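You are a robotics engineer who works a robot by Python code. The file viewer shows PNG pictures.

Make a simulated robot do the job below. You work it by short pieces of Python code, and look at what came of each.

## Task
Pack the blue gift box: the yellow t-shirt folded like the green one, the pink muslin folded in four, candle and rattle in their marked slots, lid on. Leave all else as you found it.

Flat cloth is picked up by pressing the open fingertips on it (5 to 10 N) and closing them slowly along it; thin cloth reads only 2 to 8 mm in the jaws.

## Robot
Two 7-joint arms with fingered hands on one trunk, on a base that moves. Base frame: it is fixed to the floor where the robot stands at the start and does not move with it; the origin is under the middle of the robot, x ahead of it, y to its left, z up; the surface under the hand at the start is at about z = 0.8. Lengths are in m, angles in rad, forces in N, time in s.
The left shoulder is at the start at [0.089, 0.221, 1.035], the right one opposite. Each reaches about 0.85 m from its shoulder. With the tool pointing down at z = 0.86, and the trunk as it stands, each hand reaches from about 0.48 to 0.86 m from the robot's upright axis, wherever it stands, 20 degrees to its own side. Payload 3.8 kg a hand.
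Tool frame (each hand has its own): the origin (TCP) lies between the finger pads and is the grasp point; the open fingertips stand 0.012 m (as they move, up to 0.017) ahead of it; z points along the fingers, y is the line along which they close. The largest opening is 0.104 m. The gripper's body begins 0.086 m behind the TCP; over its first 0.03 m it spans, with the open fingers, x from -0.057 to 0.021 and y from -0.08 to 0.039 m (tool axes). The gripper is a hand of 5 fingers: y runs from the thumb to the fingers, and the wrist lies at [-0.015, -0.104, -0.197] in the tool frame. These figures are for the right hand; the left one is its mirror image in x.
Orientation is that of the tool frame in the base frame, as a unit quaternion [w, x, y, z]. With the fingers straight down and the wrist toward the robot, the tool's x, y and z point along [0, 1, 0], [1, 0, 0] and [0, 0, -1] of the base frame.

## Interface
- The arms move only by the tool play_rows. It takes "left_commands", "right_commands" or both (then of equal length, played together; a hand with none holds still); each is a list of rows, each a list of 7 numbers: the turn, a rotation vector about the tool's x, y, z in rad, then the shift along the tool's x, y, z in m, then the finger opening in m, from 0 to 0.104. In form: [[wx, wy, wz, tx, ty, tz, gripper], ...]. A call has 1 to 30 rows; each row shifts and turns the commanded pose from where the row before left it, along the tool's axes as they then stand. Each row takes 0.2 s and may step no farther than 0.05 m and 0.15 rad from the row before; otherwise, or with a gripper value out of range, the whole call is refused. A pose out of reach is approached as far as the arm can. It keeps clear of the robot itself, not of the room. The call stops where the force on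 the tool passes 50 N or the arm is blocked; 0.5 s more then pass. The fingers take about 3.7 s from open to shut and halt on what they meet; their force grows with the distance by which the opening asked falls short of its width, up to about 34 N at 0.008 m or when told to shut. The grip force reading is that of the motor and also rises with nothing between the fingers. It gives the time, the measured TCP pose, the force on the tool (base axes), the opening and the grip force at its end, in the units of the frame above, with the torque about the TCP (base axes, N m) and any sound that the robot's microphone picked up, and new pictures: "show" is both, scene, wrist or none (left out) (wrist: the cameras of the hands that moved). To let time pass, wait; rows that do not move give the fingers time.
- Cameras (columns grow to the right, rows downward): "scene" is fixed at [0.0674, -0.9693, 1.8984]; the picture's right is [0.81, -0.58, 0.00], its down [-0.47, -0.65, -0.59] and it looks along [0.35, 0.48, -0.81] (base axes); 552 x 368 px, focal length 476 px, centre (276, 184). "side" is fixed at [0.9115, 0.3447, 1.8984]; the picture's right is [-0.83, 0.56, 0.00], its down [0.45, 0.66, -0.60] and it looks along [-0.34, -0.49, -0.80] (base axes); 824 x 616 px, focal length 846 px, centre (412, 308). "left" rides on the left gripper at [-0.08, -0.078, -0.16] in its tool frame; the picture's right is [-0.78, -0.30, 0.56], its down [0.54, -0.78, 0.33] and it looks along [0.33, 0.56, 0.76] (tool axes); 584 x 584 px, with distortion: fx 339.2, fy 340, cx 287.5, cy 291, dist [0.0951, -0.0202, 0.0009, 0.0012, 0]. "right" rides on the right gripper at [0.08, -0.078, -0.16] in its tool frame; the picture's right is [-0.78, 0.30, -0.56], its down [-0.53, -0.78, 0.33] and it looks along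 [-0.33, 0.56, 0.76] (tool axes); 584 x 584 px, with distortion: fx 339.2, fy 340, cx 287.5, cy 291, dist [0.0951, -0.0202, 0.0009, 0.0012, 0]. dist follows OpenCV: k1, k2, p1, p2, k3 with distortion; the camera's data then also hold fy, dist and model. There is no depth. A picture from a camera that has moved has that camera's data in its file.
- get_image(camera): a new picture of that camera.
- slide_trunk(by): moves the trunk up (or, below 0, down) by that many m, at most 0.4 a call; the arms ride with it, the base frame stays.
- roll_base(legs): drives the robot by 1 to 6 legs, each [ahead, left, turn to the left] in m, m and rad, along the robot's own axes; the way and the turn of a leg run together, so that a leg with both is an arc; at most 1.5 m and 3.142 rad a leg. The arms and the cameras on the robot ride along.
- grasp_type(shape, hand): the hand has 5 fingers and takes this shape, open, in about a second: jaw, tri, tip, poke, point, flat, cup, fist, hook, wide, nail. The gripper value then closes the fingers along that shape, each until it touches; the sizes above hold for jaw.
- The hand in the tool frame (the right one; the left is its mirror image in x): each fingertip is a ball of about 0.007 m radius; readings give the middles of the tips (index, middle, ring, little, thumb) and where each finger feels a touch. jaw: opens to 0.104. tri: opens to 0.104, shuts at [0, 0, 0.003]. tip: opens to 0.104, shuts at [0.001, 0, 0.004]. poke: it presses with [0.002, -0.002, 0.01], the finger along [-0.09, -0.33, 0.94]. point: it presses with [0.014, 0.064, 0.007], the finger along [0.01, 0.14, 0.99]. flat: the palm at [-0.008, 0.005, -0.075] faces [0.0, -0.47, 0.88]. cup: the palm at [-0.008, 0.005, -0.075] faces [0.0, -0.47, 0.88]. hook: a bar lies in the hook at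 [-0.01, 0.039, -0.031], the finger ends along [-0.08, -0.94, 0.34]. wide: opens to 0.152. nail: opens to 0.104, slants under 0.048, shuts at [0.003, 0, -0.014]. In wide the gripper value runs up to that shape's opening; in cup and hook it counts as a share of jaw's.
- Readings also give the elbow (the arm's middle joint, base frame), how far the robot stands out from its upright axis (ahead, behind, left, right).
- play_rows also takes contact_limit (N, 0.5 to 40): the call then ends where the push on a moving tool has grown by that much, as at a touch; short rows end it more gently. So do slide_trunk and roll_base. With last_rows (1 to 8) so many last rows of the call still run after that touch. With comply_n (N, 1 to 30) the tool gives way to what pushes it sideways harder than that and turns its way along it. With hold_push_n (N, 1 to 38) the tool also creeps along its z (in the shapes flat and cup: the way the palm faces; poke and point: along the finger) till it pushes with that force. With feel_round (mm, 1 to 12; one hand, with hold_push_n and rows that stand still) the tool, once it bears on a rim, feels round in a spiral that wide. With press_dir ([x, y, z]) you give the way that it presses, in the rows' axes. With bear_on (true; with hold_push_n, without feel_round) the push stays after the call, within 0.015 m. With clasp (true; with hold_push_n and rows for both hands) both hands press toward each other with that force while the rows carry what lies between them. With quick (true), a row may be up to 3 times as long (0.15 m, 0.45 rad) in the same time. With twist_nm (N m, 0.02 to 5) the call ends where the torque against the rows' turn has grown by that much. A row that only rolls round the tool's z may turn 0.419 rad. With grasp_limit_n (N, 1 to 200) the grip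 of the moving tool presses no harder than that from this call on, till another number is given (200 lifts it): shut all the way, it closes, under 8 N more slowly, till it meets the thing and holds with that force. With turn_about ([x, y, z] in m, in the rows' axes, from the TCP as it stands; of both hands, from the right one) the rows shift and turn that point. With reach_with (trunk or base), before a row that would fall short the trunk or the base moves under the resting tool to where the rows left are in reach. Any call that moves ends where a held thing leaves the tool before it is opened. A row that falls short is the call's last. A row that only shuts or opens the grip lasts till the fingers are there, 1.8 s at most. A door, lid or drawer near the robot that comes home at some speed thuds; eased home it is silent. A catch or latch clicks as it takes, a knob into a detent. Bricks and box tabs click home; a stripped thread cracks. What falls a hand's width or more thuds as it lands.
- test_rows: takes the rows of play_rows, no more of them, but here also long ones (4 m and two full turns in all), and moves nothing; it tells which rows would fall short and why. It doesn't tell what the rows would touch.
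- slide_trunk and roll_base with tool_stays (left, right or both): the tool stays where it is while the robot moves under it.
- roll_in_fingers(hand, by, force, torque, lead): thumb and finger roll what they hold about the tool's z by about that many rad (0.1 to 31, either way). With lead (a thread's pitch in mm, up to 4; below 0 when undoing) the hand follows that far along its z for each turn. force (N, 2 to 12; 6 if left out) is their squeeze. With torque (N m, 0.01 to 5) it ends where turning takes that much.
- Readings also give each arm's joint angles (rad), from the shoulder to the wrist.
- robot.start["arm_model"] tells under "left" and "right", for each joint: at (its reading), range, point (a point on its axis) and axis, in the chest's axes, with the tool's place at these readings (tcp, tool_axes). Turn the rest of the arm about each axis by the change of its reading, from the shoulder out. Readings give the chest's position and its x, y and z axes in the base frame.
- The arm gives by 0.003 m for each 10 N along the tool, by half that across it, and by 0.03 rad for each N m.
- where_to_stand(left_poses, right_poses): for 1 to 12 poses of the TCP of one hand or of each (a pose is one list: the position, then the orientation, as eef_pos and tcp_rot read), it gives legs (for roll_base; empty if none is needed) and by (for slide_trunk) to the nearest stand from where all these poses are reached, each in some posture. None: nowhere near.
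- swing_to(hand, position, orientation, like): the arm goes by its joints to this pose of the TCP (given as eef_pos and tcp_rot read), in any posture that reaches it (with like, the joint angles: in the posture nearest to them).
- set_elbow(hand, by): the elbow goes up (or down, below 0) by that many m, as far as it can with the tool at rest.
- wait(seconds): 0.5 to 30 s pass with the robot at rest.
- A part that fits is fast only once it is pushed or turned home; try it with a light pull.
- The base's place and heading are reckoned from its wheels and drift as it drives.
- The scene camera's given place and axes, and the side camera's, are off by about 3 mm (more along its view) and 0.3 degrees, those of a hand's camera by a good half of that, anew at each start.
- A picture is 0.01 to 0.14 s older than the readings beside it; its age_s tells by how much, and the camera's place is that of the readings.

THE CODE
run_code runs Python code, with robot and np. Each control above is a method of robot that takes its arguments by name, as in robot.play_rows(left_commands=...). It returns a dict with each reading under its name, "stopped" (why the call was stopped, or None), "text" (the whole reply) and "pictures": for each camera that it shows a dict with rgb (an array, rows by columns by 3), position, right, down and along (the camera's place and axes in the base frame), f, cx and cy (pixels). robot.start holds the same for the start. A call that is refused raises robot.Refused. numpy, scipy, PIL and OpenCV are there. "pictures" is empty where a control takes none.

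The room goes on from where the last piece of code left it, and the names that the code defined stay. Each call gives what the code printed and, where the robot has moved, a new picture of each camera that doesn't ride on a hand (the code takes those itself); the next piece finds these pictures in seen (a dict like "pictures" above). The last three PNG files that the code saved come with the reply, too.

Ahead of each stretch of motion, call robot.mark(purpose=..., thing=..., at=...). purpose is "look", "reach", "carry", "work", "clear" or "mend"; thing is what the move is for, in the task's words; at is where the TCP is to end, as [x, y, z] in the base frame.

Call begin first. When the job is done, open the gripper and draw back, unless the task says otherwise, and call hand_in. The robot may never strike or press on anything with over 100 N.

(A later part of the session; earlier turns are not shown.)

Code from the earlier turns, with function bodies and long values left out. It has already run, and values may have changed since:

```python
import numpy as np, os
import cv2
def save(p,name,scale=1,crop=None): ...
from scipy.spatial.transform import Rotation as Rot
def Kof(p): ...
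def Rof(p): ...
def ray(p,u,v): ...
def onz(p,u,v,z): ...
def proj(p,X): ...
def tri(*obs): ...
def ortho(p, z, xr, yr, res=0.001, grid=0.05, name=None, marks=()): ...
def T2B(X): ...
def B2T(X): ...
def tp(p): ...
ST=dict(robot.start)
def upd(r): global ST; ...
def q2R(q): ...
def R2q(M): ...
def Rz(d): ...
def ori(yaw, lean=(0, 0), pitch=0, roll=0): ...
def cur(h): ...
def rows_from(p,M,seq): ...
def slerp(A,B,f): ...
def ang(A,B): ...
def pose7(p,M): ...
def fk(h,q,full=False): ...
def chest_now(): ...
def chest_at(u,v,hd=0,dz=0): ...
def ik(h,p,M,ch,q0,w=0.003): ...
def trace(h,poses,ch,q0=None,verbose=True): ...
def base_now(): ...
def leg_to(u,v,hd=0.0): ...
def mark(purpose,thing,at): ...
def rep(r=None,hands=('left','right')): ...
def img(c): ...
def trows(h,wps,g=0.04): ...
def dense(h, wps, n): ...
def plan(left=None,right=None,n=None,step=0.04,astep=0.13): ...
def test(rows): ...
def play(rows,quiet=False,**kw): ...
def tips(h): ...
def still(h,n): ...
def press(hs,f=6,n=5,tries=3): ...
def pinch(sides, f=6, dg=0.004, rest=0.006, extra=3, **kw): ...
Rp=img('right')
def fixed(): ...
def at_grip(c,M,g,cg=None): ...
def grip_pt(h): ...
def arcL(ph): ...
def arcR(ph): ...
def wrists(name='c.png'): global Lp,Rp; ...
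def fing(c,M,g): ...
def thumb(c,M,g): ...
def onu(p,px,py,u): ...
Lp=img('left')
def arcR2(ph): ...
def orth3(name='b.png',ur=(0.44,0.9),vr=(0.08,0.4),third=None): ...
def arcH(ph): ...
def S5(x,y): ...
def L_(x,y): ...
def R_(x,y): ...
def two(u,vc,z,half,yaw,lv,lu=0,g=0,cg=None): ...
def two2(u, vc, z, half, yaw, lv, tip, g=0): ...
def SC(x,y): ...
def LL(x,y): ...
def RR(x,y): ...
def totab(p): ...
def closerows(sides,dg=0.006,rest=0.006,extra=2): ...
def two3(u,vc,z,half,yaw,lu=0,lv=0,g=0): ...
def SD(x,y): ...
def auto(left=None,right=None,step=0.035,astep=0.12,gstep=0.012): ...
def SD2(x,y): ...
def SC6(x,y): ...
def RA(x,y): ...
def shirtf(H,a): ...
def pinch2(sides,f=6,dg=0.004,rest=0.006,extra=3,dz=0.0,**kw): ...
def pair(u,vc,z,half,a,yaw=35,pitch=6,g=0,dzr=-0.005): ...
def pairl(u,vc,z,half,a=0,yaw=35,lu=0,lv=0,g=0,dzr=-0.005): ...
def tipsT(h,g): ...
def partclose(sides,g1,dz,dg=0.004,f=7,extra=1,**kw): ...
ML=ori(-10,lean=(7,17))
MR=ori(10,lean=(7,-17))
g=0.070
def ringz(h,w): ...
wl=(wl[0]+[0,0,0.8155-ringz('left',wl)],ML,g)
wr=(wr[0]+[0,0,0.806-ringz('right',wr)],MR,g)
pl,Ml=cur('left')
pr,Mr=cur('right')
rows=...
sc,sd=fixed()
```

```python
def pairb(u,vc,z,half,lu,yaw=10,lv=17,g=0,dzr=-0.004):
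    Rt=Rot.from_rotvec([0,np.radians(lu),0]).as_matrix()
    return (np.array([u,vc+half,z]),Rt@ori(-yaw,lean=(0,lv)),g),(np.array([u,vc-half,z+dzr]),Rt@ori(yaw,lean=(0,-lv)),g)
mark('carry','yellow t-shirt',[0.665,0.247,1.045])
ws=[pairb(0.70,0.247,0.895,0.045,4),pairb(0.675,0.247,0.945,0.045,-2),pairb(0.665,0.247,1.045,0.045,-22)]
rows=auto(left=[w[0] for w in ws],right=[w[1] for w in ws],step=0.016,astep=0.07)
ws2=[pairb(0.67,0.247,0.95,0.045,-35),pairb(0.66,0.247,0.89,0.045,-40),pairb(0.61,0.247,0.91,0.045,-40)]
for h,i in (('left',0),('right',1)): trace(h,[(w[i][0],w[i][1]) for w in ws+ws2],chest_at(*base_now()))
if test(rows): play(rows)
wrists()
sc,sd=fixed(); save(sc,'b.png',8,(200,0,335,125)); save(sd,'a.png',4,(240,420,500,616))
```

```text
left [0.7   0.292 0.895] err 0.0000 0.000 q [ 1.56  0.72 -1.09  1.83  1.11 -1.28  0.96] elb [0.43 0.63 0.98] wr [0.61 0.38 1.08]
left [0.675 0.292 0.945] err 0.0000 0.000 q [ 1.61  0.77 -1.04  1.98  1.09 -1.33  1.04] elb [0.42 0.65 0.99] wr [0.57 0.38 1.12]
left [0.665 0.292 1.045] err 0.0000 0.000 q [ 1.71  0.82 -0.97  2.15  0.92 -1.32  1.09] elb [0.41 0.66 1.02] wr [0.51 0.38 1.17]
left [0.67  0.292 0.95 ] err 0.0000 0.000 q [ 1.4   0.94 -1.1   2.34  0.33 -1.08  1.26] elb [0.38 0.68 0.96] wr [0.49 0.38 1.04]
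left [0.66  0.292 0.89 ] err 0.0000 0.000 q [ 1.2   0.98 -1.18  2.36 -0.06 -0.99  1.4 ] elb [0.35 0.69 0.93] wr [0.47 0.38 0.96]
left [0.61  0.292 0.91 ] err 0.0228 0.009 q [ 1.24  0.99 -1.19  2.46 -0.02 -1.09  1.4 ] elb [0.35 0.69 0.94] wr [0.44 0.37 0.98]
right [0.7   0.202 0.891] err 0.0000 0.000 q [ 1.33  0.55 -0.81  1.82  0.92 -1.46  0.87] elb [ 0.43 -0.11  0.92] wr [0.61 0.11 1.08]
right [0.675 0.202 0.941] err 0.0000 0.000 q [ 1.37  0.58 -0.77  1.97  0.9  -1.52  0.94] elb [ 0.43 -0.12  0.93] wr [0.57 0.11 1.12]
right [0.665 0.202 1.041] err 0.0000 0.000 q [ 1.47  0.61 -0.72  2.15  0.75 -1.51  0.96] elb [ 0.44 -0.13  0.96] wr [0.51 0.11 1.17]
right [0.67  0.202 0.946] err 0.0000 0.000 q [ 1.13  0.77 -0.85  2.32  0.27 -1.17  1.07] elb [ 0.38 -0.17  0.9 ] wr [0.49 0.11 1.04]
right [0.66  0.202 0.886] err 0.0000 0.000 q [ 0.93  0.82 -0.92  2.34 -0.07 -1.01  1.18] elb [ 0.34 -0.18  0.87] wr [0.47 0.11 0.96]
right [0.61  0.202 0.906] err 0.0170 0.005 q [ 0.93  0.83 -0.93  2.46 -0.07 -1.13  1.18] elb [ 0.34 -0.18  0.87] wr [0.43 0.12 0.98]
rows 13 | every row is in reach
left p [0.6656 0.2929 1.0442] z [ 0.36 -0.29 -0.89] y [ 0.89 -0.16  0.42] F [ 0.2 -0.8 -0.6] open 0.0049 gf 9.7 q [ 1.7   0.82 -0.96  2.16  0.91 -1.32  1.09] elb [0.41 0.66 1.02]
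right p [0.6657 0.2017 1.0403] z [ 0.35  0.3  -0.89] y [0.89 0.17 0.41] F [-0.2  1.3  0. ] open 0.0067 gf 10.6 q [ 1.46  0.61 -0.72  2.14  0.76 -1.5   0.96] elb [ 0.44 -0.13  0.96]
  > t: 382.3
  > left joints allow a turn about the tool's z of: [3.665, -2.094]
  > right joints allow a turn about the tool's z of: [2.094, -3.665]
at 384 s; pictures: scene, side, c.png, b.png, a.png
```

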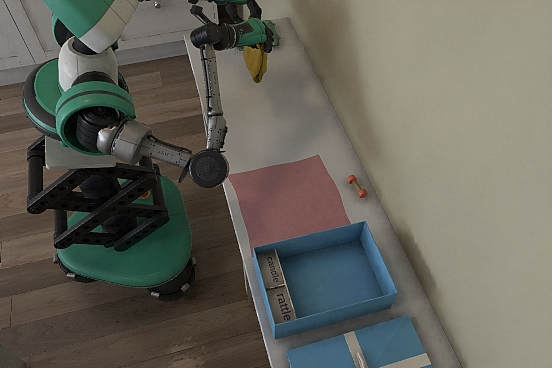

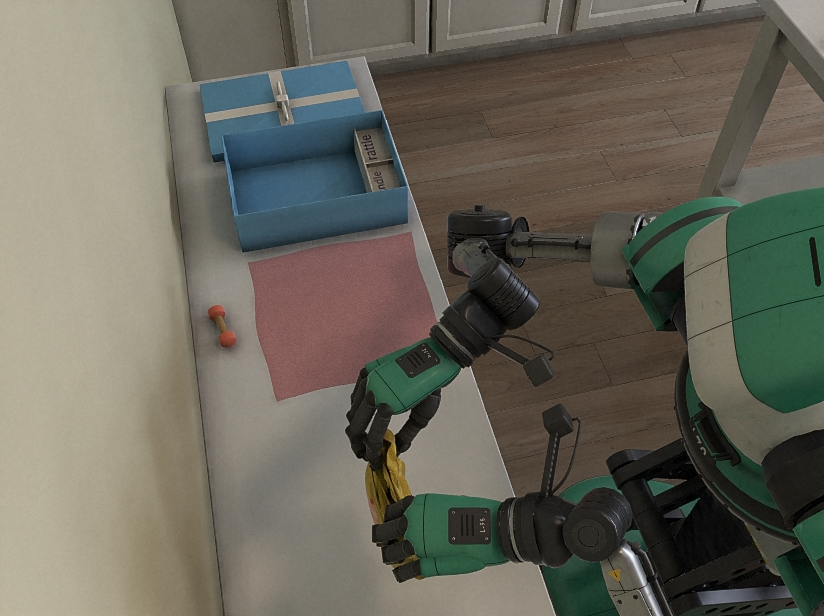

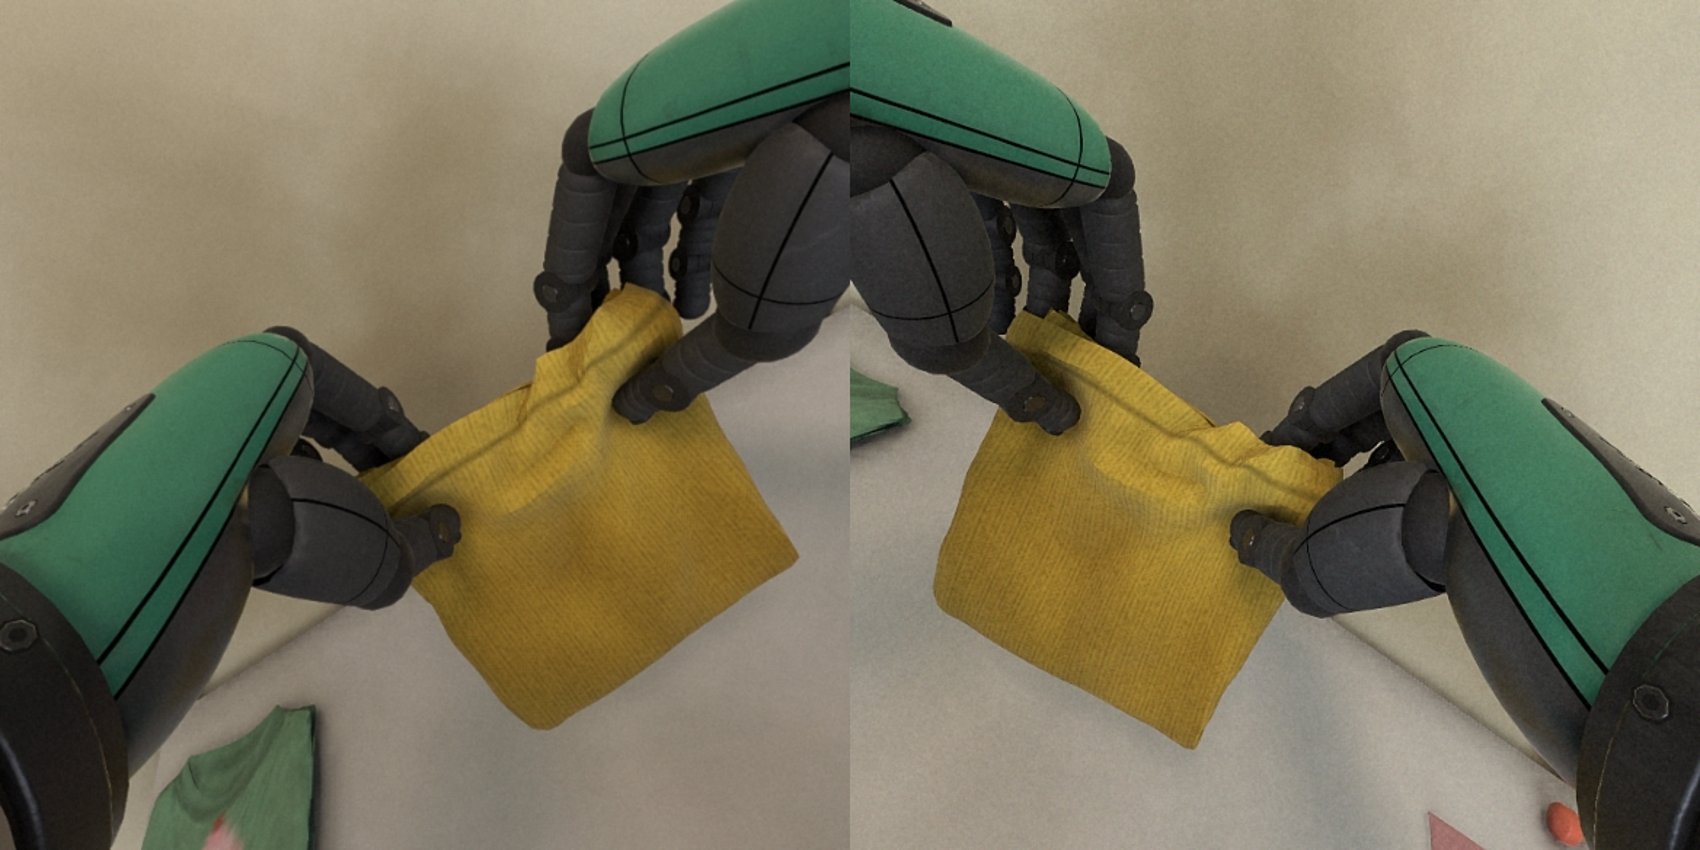

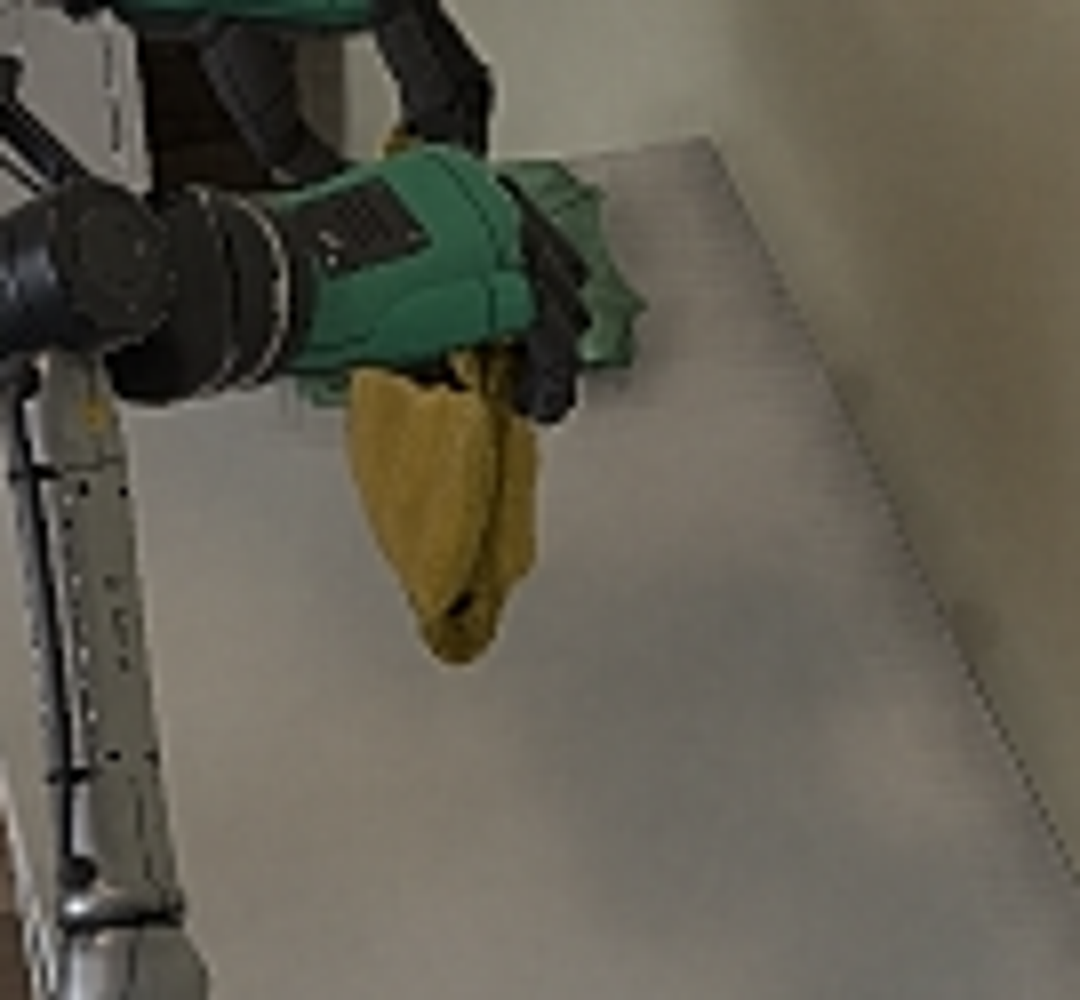

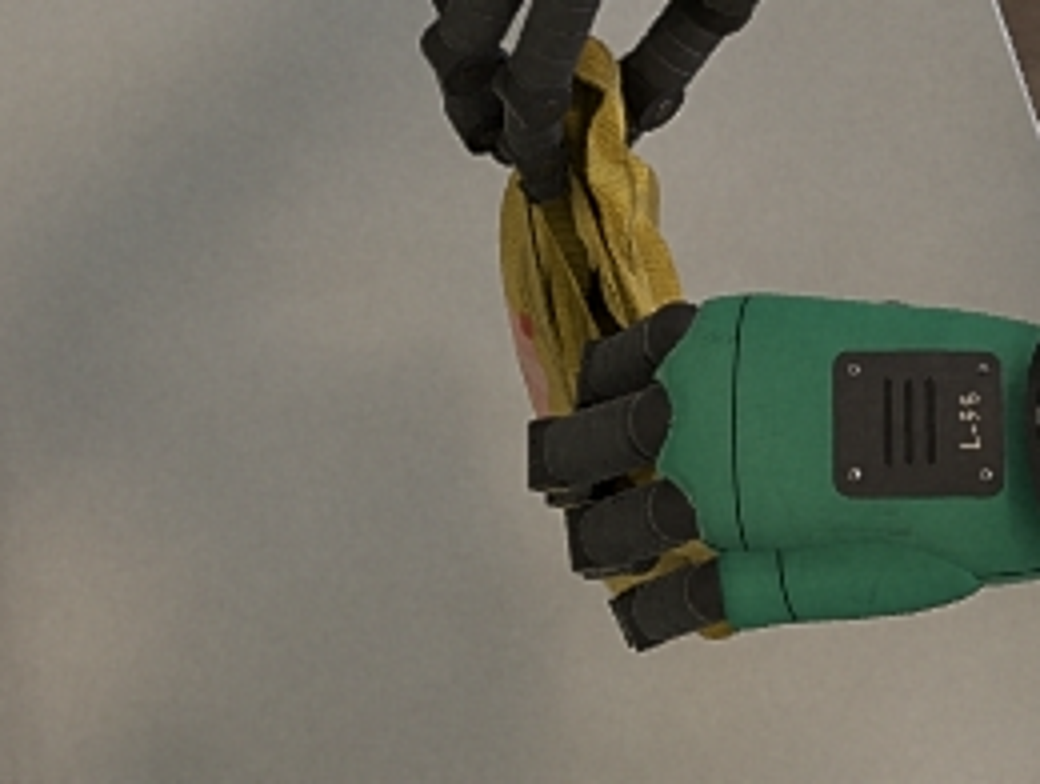

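```python
print('botL',tri(LL(543,728),RR(936,605)),'botR',tri(LL(797,558),RR(1195,748)))
print('leg',onz(sd,715,192,0.0).round(3),onz(sd,712,195,0.1).round(3),'table corner',onz(sd,762,12,0.75).round(3),onz(sd,822,88,0.75).round(3))
print('cabinet',onz(sd,400,72,0).round(3),onz(sd,700,25,0).round(3))
print([(k_,v_) for k_,v_ in ST.items() if 'stands' in k_])
save(sd,'a.png',2,(380,0,824,330))
```

```text
botL (array([0.6488, 0.3052, 0.9065]), [0.0022, 0.0022]) botR (array([0.6407, 0.1691, 0.9344]), [0.0013, 0.0013])
leg [-0.635 -0.942  0.   ] [-0.548 -0.85   0.1  ] table corner [-0.456 -0.817  0.75 ] [-0.448 -0.542  0.75 ]
cabinet [ 0.178 -1.755 -0.   ] [-0.972 -1.749  0.   ]
[('stands out', [0.6, 0.36, 0.49, 0.45])]
at 384 s; pictures: a.png
```

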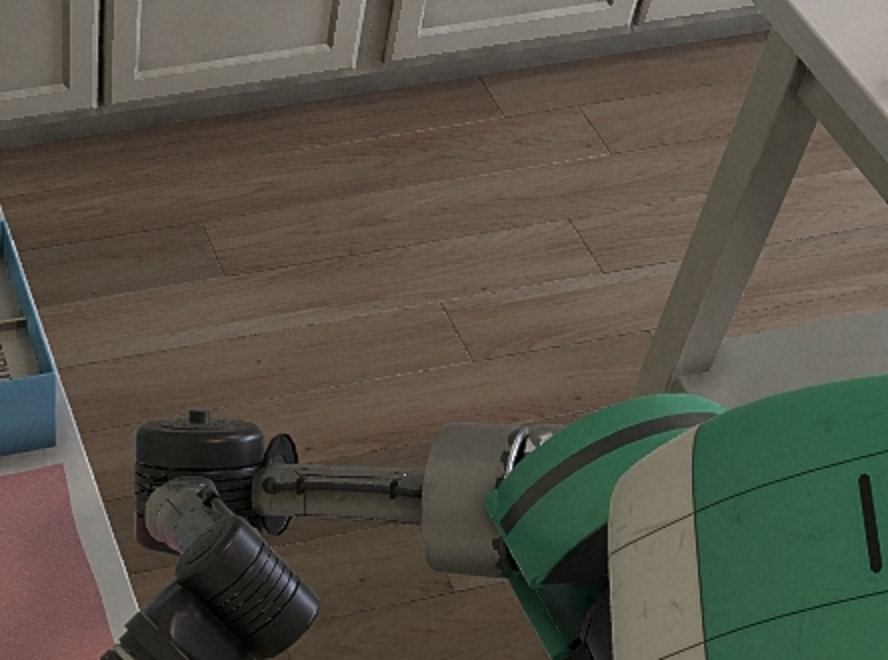

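```python
mark('carry','yellow t-shirt',[0.70,-0.44,1.06])
ws=[pairb(0.70,0.247,1.062,0.045,-26)]
rows=auto(left=[w[0] for w in ws],right=[w[1] for w in ws],step=0.012)
play(rows,quiet=True)
r=upd(robot.roll_base(legs=[leg_to(0.088,-0.447,0)])); rep(r,['left','right']); print(base_now(), r['stopped'])
wrists()
sc,sd=fixed(); save(sc,'b.png',4,(180,130,470,368)); save(sd,'a.png',3,(170,0,520,280))
```

```text
left p [ 0.6834 -0.4014  1.0626] z [ 0.42 -0.29 -0.86] y [ 0.86 -0.18  0.48] F [ 0.  -0.6 -0.6] open 0.0049 gf 9.6 q [ 1.74  0.78 -0.99  2.05  0.87 -1.25  1.03] elb [ 0.41 -0.04  1.02]
right p [ 0.6823 -0.4907  1.0582] z [ 0.42  0.28 -0.86] y [0.87 0.15 0.48] F [-0.5  0.7  0.1] open 0.0067 gf 10.0 q [ 1.5   0.58 -0.74  2.05  0.7  -1.43  0.9 ] elb [ 0.42 -0.81  0.97]
(np.float64(0.08986057224570584), np.float64(-0.44342571819378523), np.float64(-0.009188820349139704)) None
at 390 s; pictures: scene, side, c.png, b.png, a.png
```

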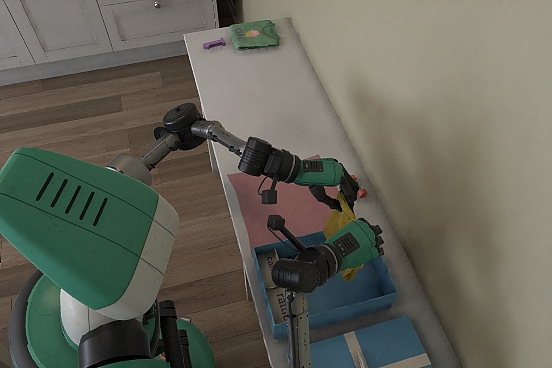

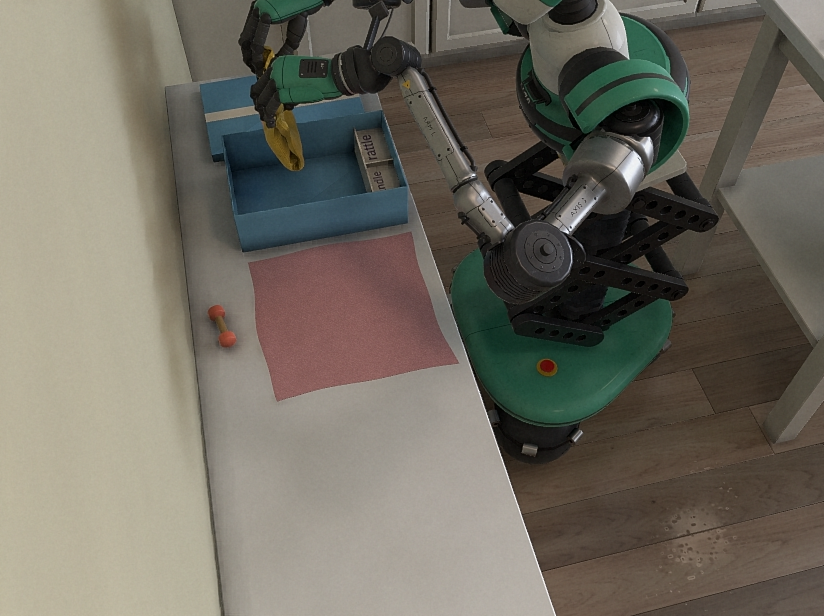

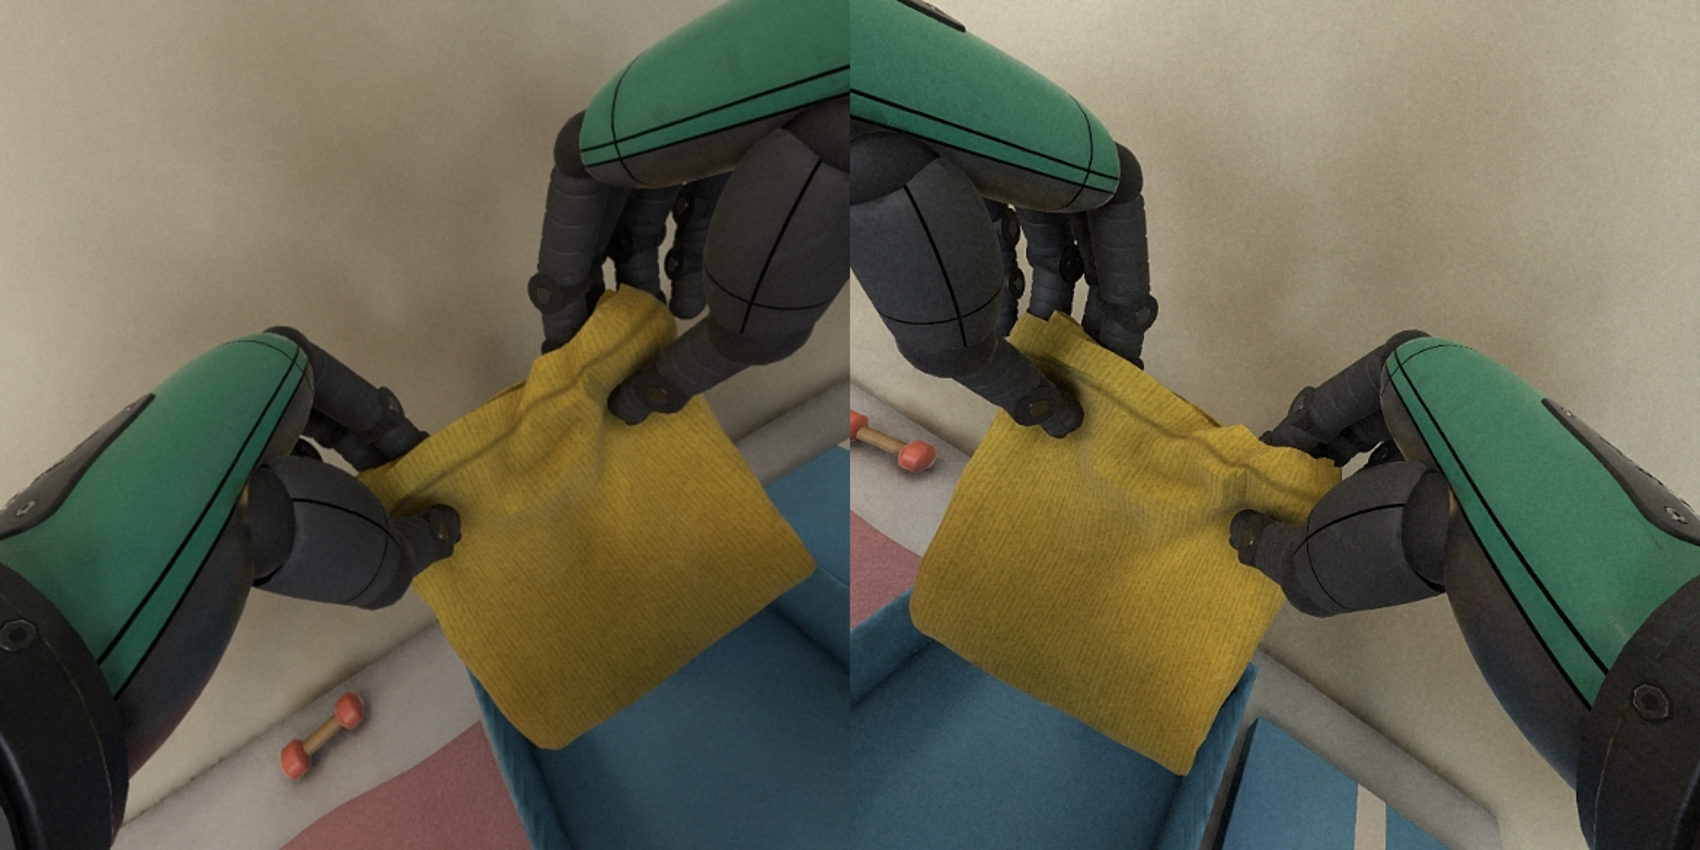

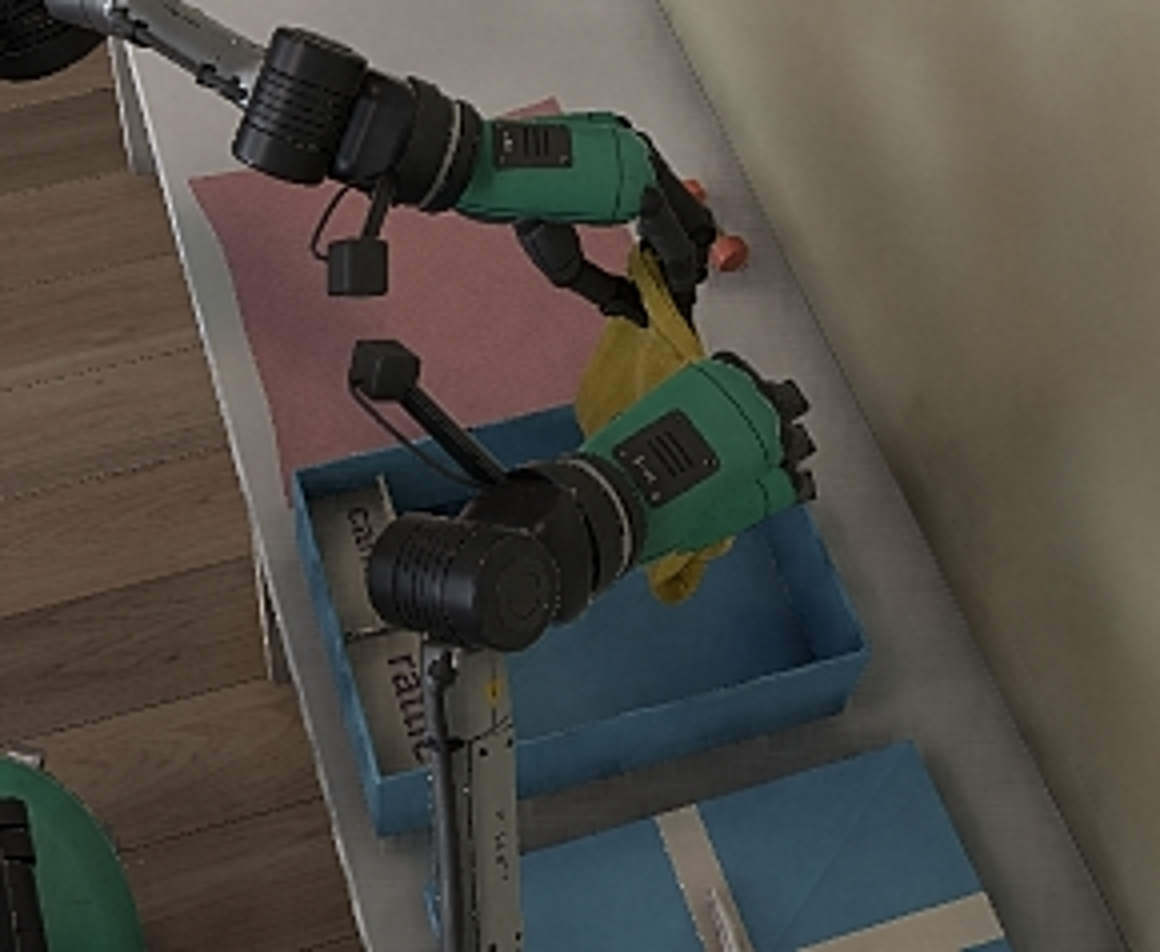

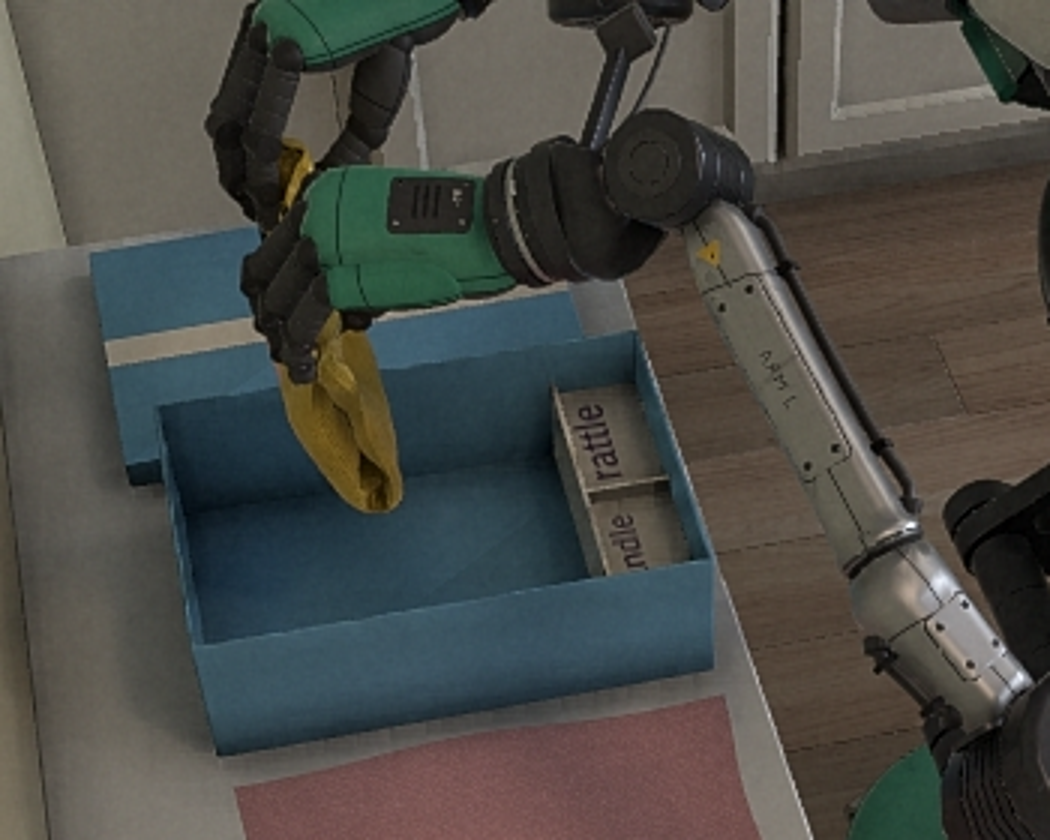

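```python
def SCb(x,y): return (sc,180+x/4,130+y/4)
def SDb(x,y): return (sd,170+x/3,y/3)
print('FR rim',tri(SCb(866,649),SDb(157,407)))
print('NR rim',tri(SCb(379,779),SDb(637,331)))
print('NL rim',tri(SCb(294,471),SDb(712,558)))
print('FL rim',onz(*SDb(196,645),0.889).round(4))
print('part top R',onz(*SDb(553,388),0.85).round(4),'part top L',onz(*SCb(381,476),0.85).round(4))
print('part junction',tri(SDb(586,492),SCb(400,627)),'div near',tri(SDb(667,480),SCb(346,637)))
print('wrist FR',onz(*RR(1256,665),0.889).round(4),'FL',onz(*LL(468,668),0.889).round(4))
print('rattle',tri(LL(349,710),RR(916,456)),onz(*LL(295,758),0.814).round(4),onz(*LL(349,710),0.814).round(4),onz(*RR(916,456),0.814).round(4))
print('bot',tri(LL(553,748),RR(913,625)),tri(LL(815,570),RR(1185,774)))
box=np.array([[0.495,-0.342,0.889],[0.783,-0.342,0.889],[0.783,-0.537,0.889],[0.495,-0.537,0.889]])
def overlay(p,polys,scale=1.5):
    im=cv2.resize(p['rgb'].astype(np.uint8),None,fx=scale,fy=scale,interpolation=cv2.INTER_CUBIC)
    for P in polys:
        P=np.array(P)
        for i in range(len(P)):
            seg=np.linspace(P[i],P[(i+1)%len(P)],30); uv=proj(p,seg)
            for q in uv:
                if np.all(np.abs(q)<3000): cv2.circle(im,(int((q[0]+0.5)*scale),int((q[1]+0.5)*scale)),1,(255,255,0),-1)
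    return im
save(np.hstack([overlay(Lp,[box]),overlay(Rp,[box])]),'a.png')
```

```text
FR rim (array([ 0.7805, -0.5371,  0.8899]), [0.0034, 0.0034])
NR rim (array([ 0.4948, -0.535 ,  0.8901]), [0.0021, 0.0021])
NL rim (array([ 0.4967, -0.3399,  0.8895]), [0.0024, 0.0024])
FL rim [ 0.7851 -0.3453  0.889 ]
part top R [ 0.5489 -0.5434  0.85  ] part top L [ 0.5494 -0.3359  0.85  ]
part junction (array([ 0.5411, -0.4404,  0.8568]), [0.0091, 0.0091]) div near (array([ 0.501 , -0.4377,  0.8596]), [0.0012, 0.0012])
wrist FR [ 0.7677 -0.5582  0.889 ] FL [ 0.756  -0.3578  0.889 ]
rattle (array([ 0.8785, -0.2114,  0.7712]), [0.0058, 0.0058]) [ 0.8394 -0.1745  0.814 ] [ 0.8482 -0.2303  0.814 ] [ 0.8341 -0.2421  0.814 ]
bot (array([ 0.6652, -0.388 ,  0.9242]), [0.0031, 0.0031]) (array([ 0.6536, -0.5227,  0.9528]), [0.0025, 0.0025])
at 390 s; pictures: a.png
```

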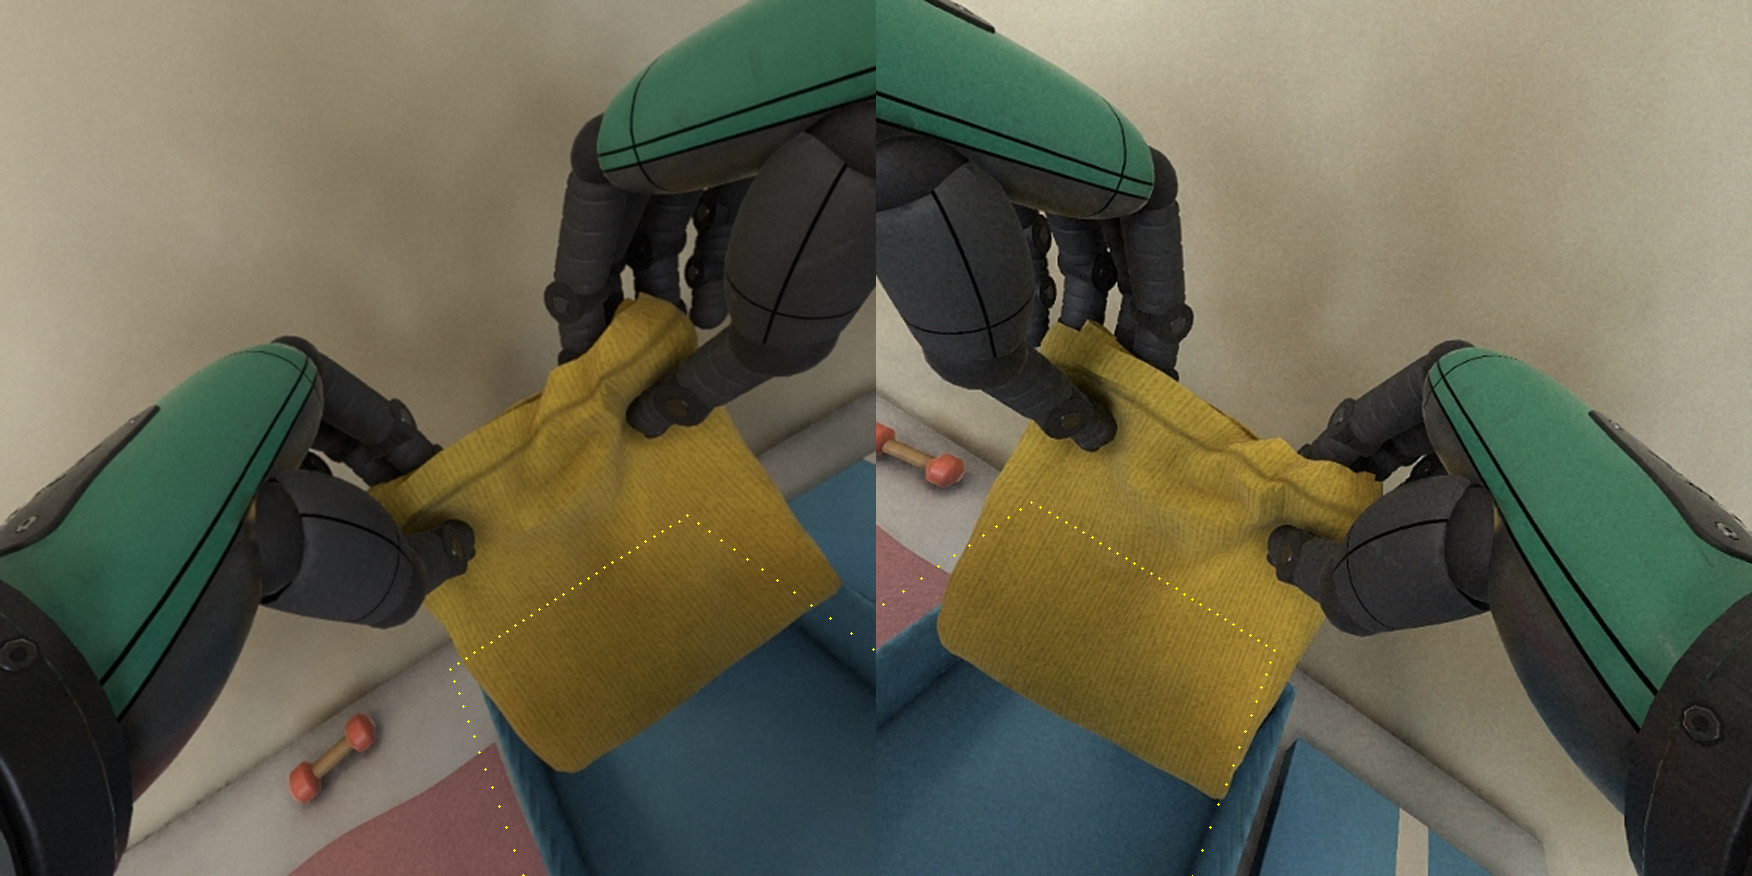

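```python
a1=ortho(Lp,0.889,(0.58,0.86),(-0.62,-0.30),0.0005,grid=0.02)
a2=ortho(Rp,0.889,(0.58,0.86),(-0.62,-0.30),0.0005,grid=0.02)
save(np.hstack([a1,a2]),'a.png')
pts=[[x] for x in np.vstack([tips('left'),tips('right')])]
im1=overlay(sd,pts,4)[0:480,880:1500]; im2=overlay(sc,pts,4)[620:1100,1100:1720]
save(np.hstack([im1,im2]),'b.png',1.4)
```

```text
at 390 s; pictures: a.png, b.png
```

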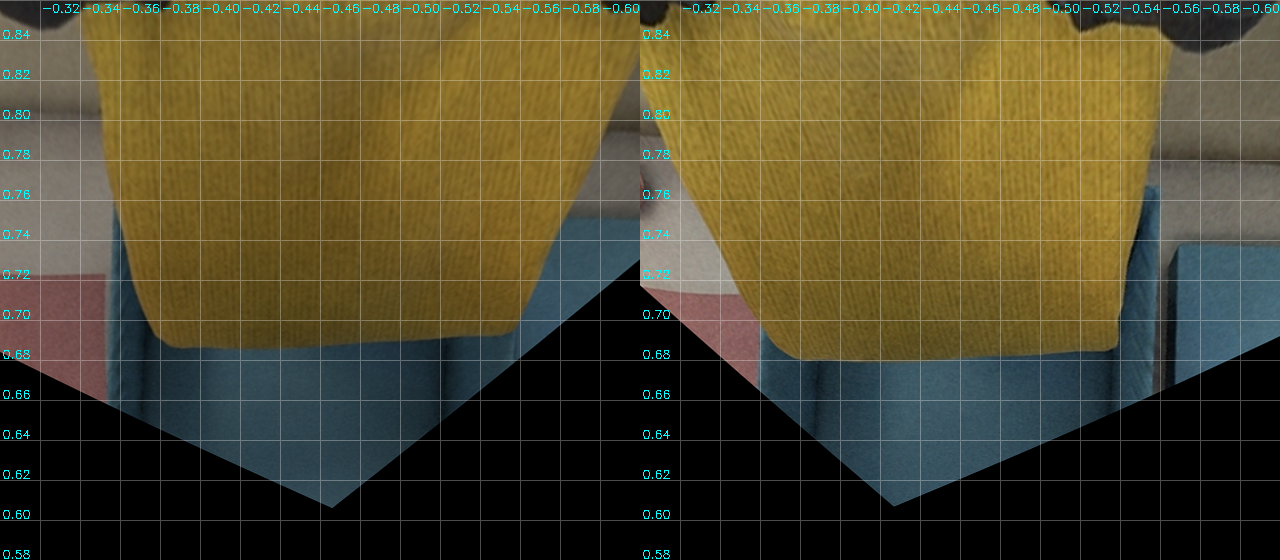

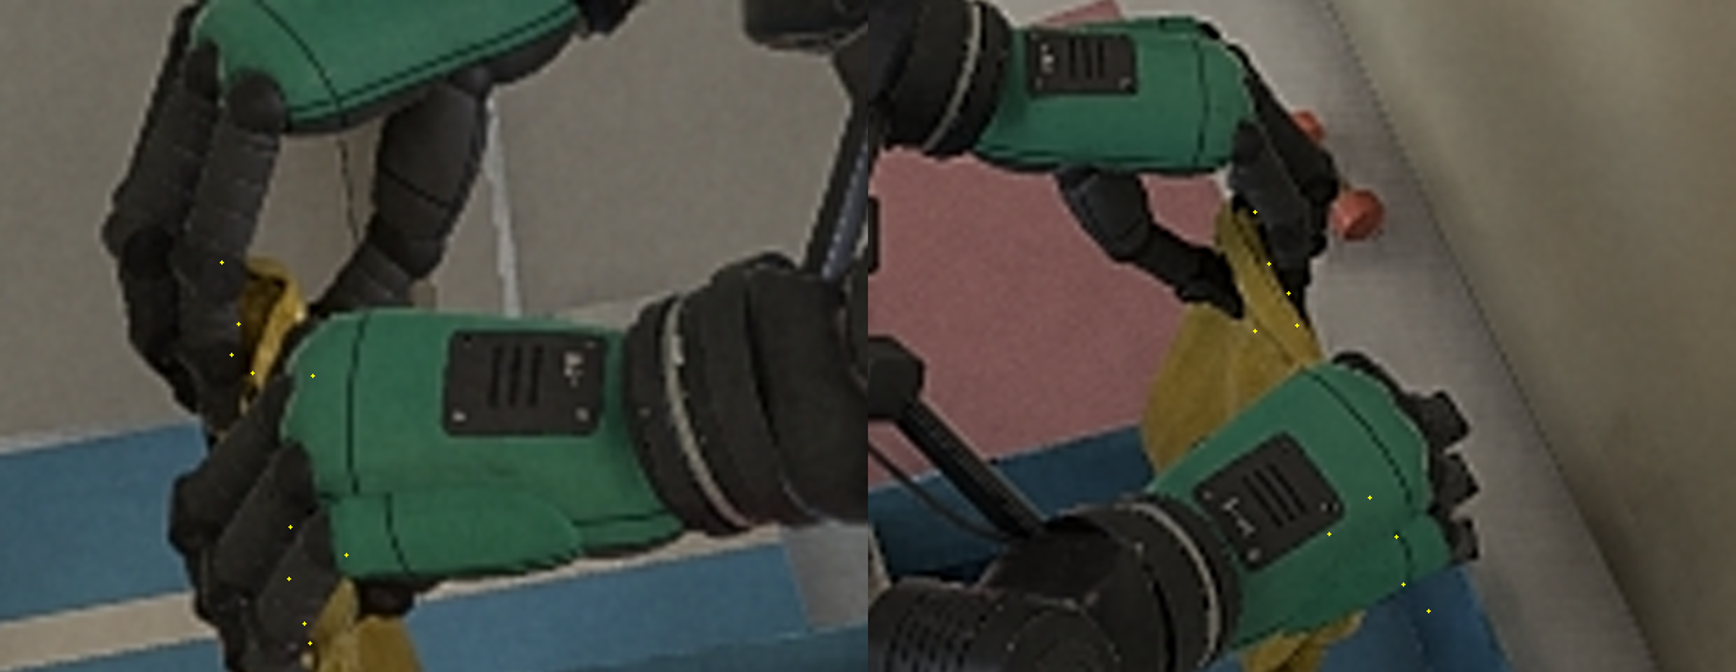

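```python
VC=-0.454
mark('carry','yellow t-shirt',[0.635,VC,0.86])
ws=[pairb(0.735,VC,1.02,0.045,-27,yaw=18,lv=13),pairb(0.752,VC,0.965,0.045,-28,yaw=26,lv=9),pairb(0.752,VC,0.93,0.045,-28,yaw=30,lv=7),pairb(0.738,VC,0.912,0.045,-28,yaw=30,lv=7),pairb(0.712,VC,0.897,0.045,-28,yaw=30,lv=7)]
ws2=[pairb(0.67,VC,0.877,0.045,-27,yaw=30,lv=7),pairb(0.635,VC,0.862,0.045,-25,yaw=30,lv=7),pairb(0.612,VC,0.868,0.045,-25,yaw=30,lv=7)]
for h,i in (('left',0),('right',1)): trace(h,[(w[i][0],w[i][1]) for w in ws+ws2],chest_at(*base_now()))
rows=auto(left=[w[0] for w in ws],right=[w[1] for w in ws],step=0.013,astep=0.07)
if test(rows): play(rows)
wrists()
sc,sd=fixed(); save(sc,'b.png',4,(180,130,470,368)); save(sd,'a.png',3,(170,0,520,280))
```

```text
left [ 0.735 -0.409  1.02 ] err 0.0000 0.000 q [ 1.7   0.7  -1.09  1.89  0.79 -1.09  0.85] elb [ 0.42 -0.05  1.01] wr [ 0.57 -0.32  1.14]
left [ 0.752 -0.409  0.965] err 0.0000 0.000 q [ 1.64  0.71 -1.17  1.85  0.73 -0.96  0.71] elb [ 0.42 -0.05  1.  ] wr [ 0.59 -0.32  1.09]
left [ 0.752 -0.409  0.93 ] err 0.0000 0.000 q [ 1.61  0.72 -1.22  1.85  0.69 -0.91  0.66] elb [ 0.41 -0.05  0.99] wr [ 0.59 -0.32  1.06]
left [ 0.738 -0.409  0.912] err 0.0000 0.000 q [ 1.56  0.75 -1.23  1.91  0.63 -0.91  0.71] elb [ 0.41 -0.04  0.98] wr [ 0.58 -0.32  1.04]
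left [ 0.712 -0.409  0.897] err 0.0000 0.000 q [ 1.51  0.79 -1.23  2.01  0.56 -0.93  0.77] elb [ 0.4  -0.03  0.97] wr [ 0.55 -0.32  1.02]
left [ 0.67  -0.409  0.877] err 0.0000 0.000 q [ 1.45  0.85 -1.24  2.16  0.49 -0.99  0.86] elb [ 0.38 -0.02  0.96] wr [ 0.51 -0.32  1.01]
left [ 0.635 -0.409  0.862] err 0.0000 0.000 q [ 1.41  0.89 -1.25  2.27  0.46 -1.04  0.91] elb [ 0.37 -0.01  0.96] wr [ 0.48 -0.32  1.  ]
left [ 0.612 -0.409  0.868] err 0.0000 0.000 q [ 1.41  0.92 -1.25  2.35  0.45 -1.09  0.94] elb [ 0.37 -0.01  0.96] wr [ 0.46 -0.32  1.  ]
right [ 0.735 -0.499  1.016] err 0.0000 0.000 q [ 1.44  0.63 -0.78  1.91  0.72 -1.2   0.66] elb [ 0.42 -0.82  0.95] wr [ 0.57 -0.59  1.13]
right [ 0.752 -0.499  0.961] err 0.0000 0.000 q [ 1.38  0.65 -0.86  1.87  0.69 -1.06  0.5 ] elb [ 0.41 -0.82  0.94] wr [ 0.59 -0.59  1.08]
right [ 0.752 -0.499  0.926] err 0.0000 0.000 q [ 1.34  0.67 -0.9   1.87  0.67 -1.    0.44] elb [ 0.4  -0.83  0.93] wr [ 0.59 -0.59  1.05]
right [ 0.738 -0.499  0.908] err 0.0000 0.000 q [ 1.28  0.7  -0.91  1.93  0.62 -0.99  0.48] elb [ 0.39 -0.84  0.92] wr [ 0.58 -0.59  1.03]
right [ 0.712 -0.499  0.893] err 0.0000 0.000 q [ 1.22  0.75 -0.91  2.03  0.56 -1.    0.54] elb [ 0.38 -0.85  0.91] wr [ 0.55 -0.59  1.02]
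right [ 0.67  -0.499  0.873] err 0.0000 0.000 q [ 1.13  0.82 -0.91  2.18  0.49 -1.03  0.63] elb [ 0.36 -0.86  0.91] wr [ 0.51 -0.59  1.  ]
right [ 0.635 -0.499  0.858] err 0.0000 0.000 q [ 1.07  0.87 -0.91  2.29  0.46 -1.07  0.69] elb [ 0.34 -0.87  0.9 ] wr [ 0.48 -0.59  0.99]
right [ 0.612 -0.499  0.864] err 0.0000 0.000 q [ 1.06  0.9  -0.9   2.37  0.45 -1.11  0.72] elb [ 0.33 -0.88  0.9 ] wr [ 0.46 -0.59  1.  ]
rows 17 | every row is in reach
left p [ 0.7114 -0.4088  0.8975] z [ 0.46 -0.12 -0.88] y [ 0.74 -0.5   0.46] F [ 0.3 -0.8 -0.3] open 0.0049 gf 9.9 q [ 1.49  0.81 -1.2   2.02  0.57 -0.94  0.75] elb [ 0.4  -0.04  0.97]
right p [ 0.7119 -0.4982  0.8935] z [ 0.47  0.13 -0.87] y [0.74 0.49 0.46] F [-0.1  0.6  0.1] open 0.0067 gf 10.0 q [ 1.22  0.72 -0.91  2.02  0.55 -1.    0.54] elb [ 0.38 -0.85  0.91]
  > t: 393.3
  > left joints allow a turn about the tool's z of: [3.491, -2.269]
  > right joints allow a turn about the tool's z of: [1.92, -3.491]
at 393 s; pictures: scene, side, c.png, b.png, a.png
```

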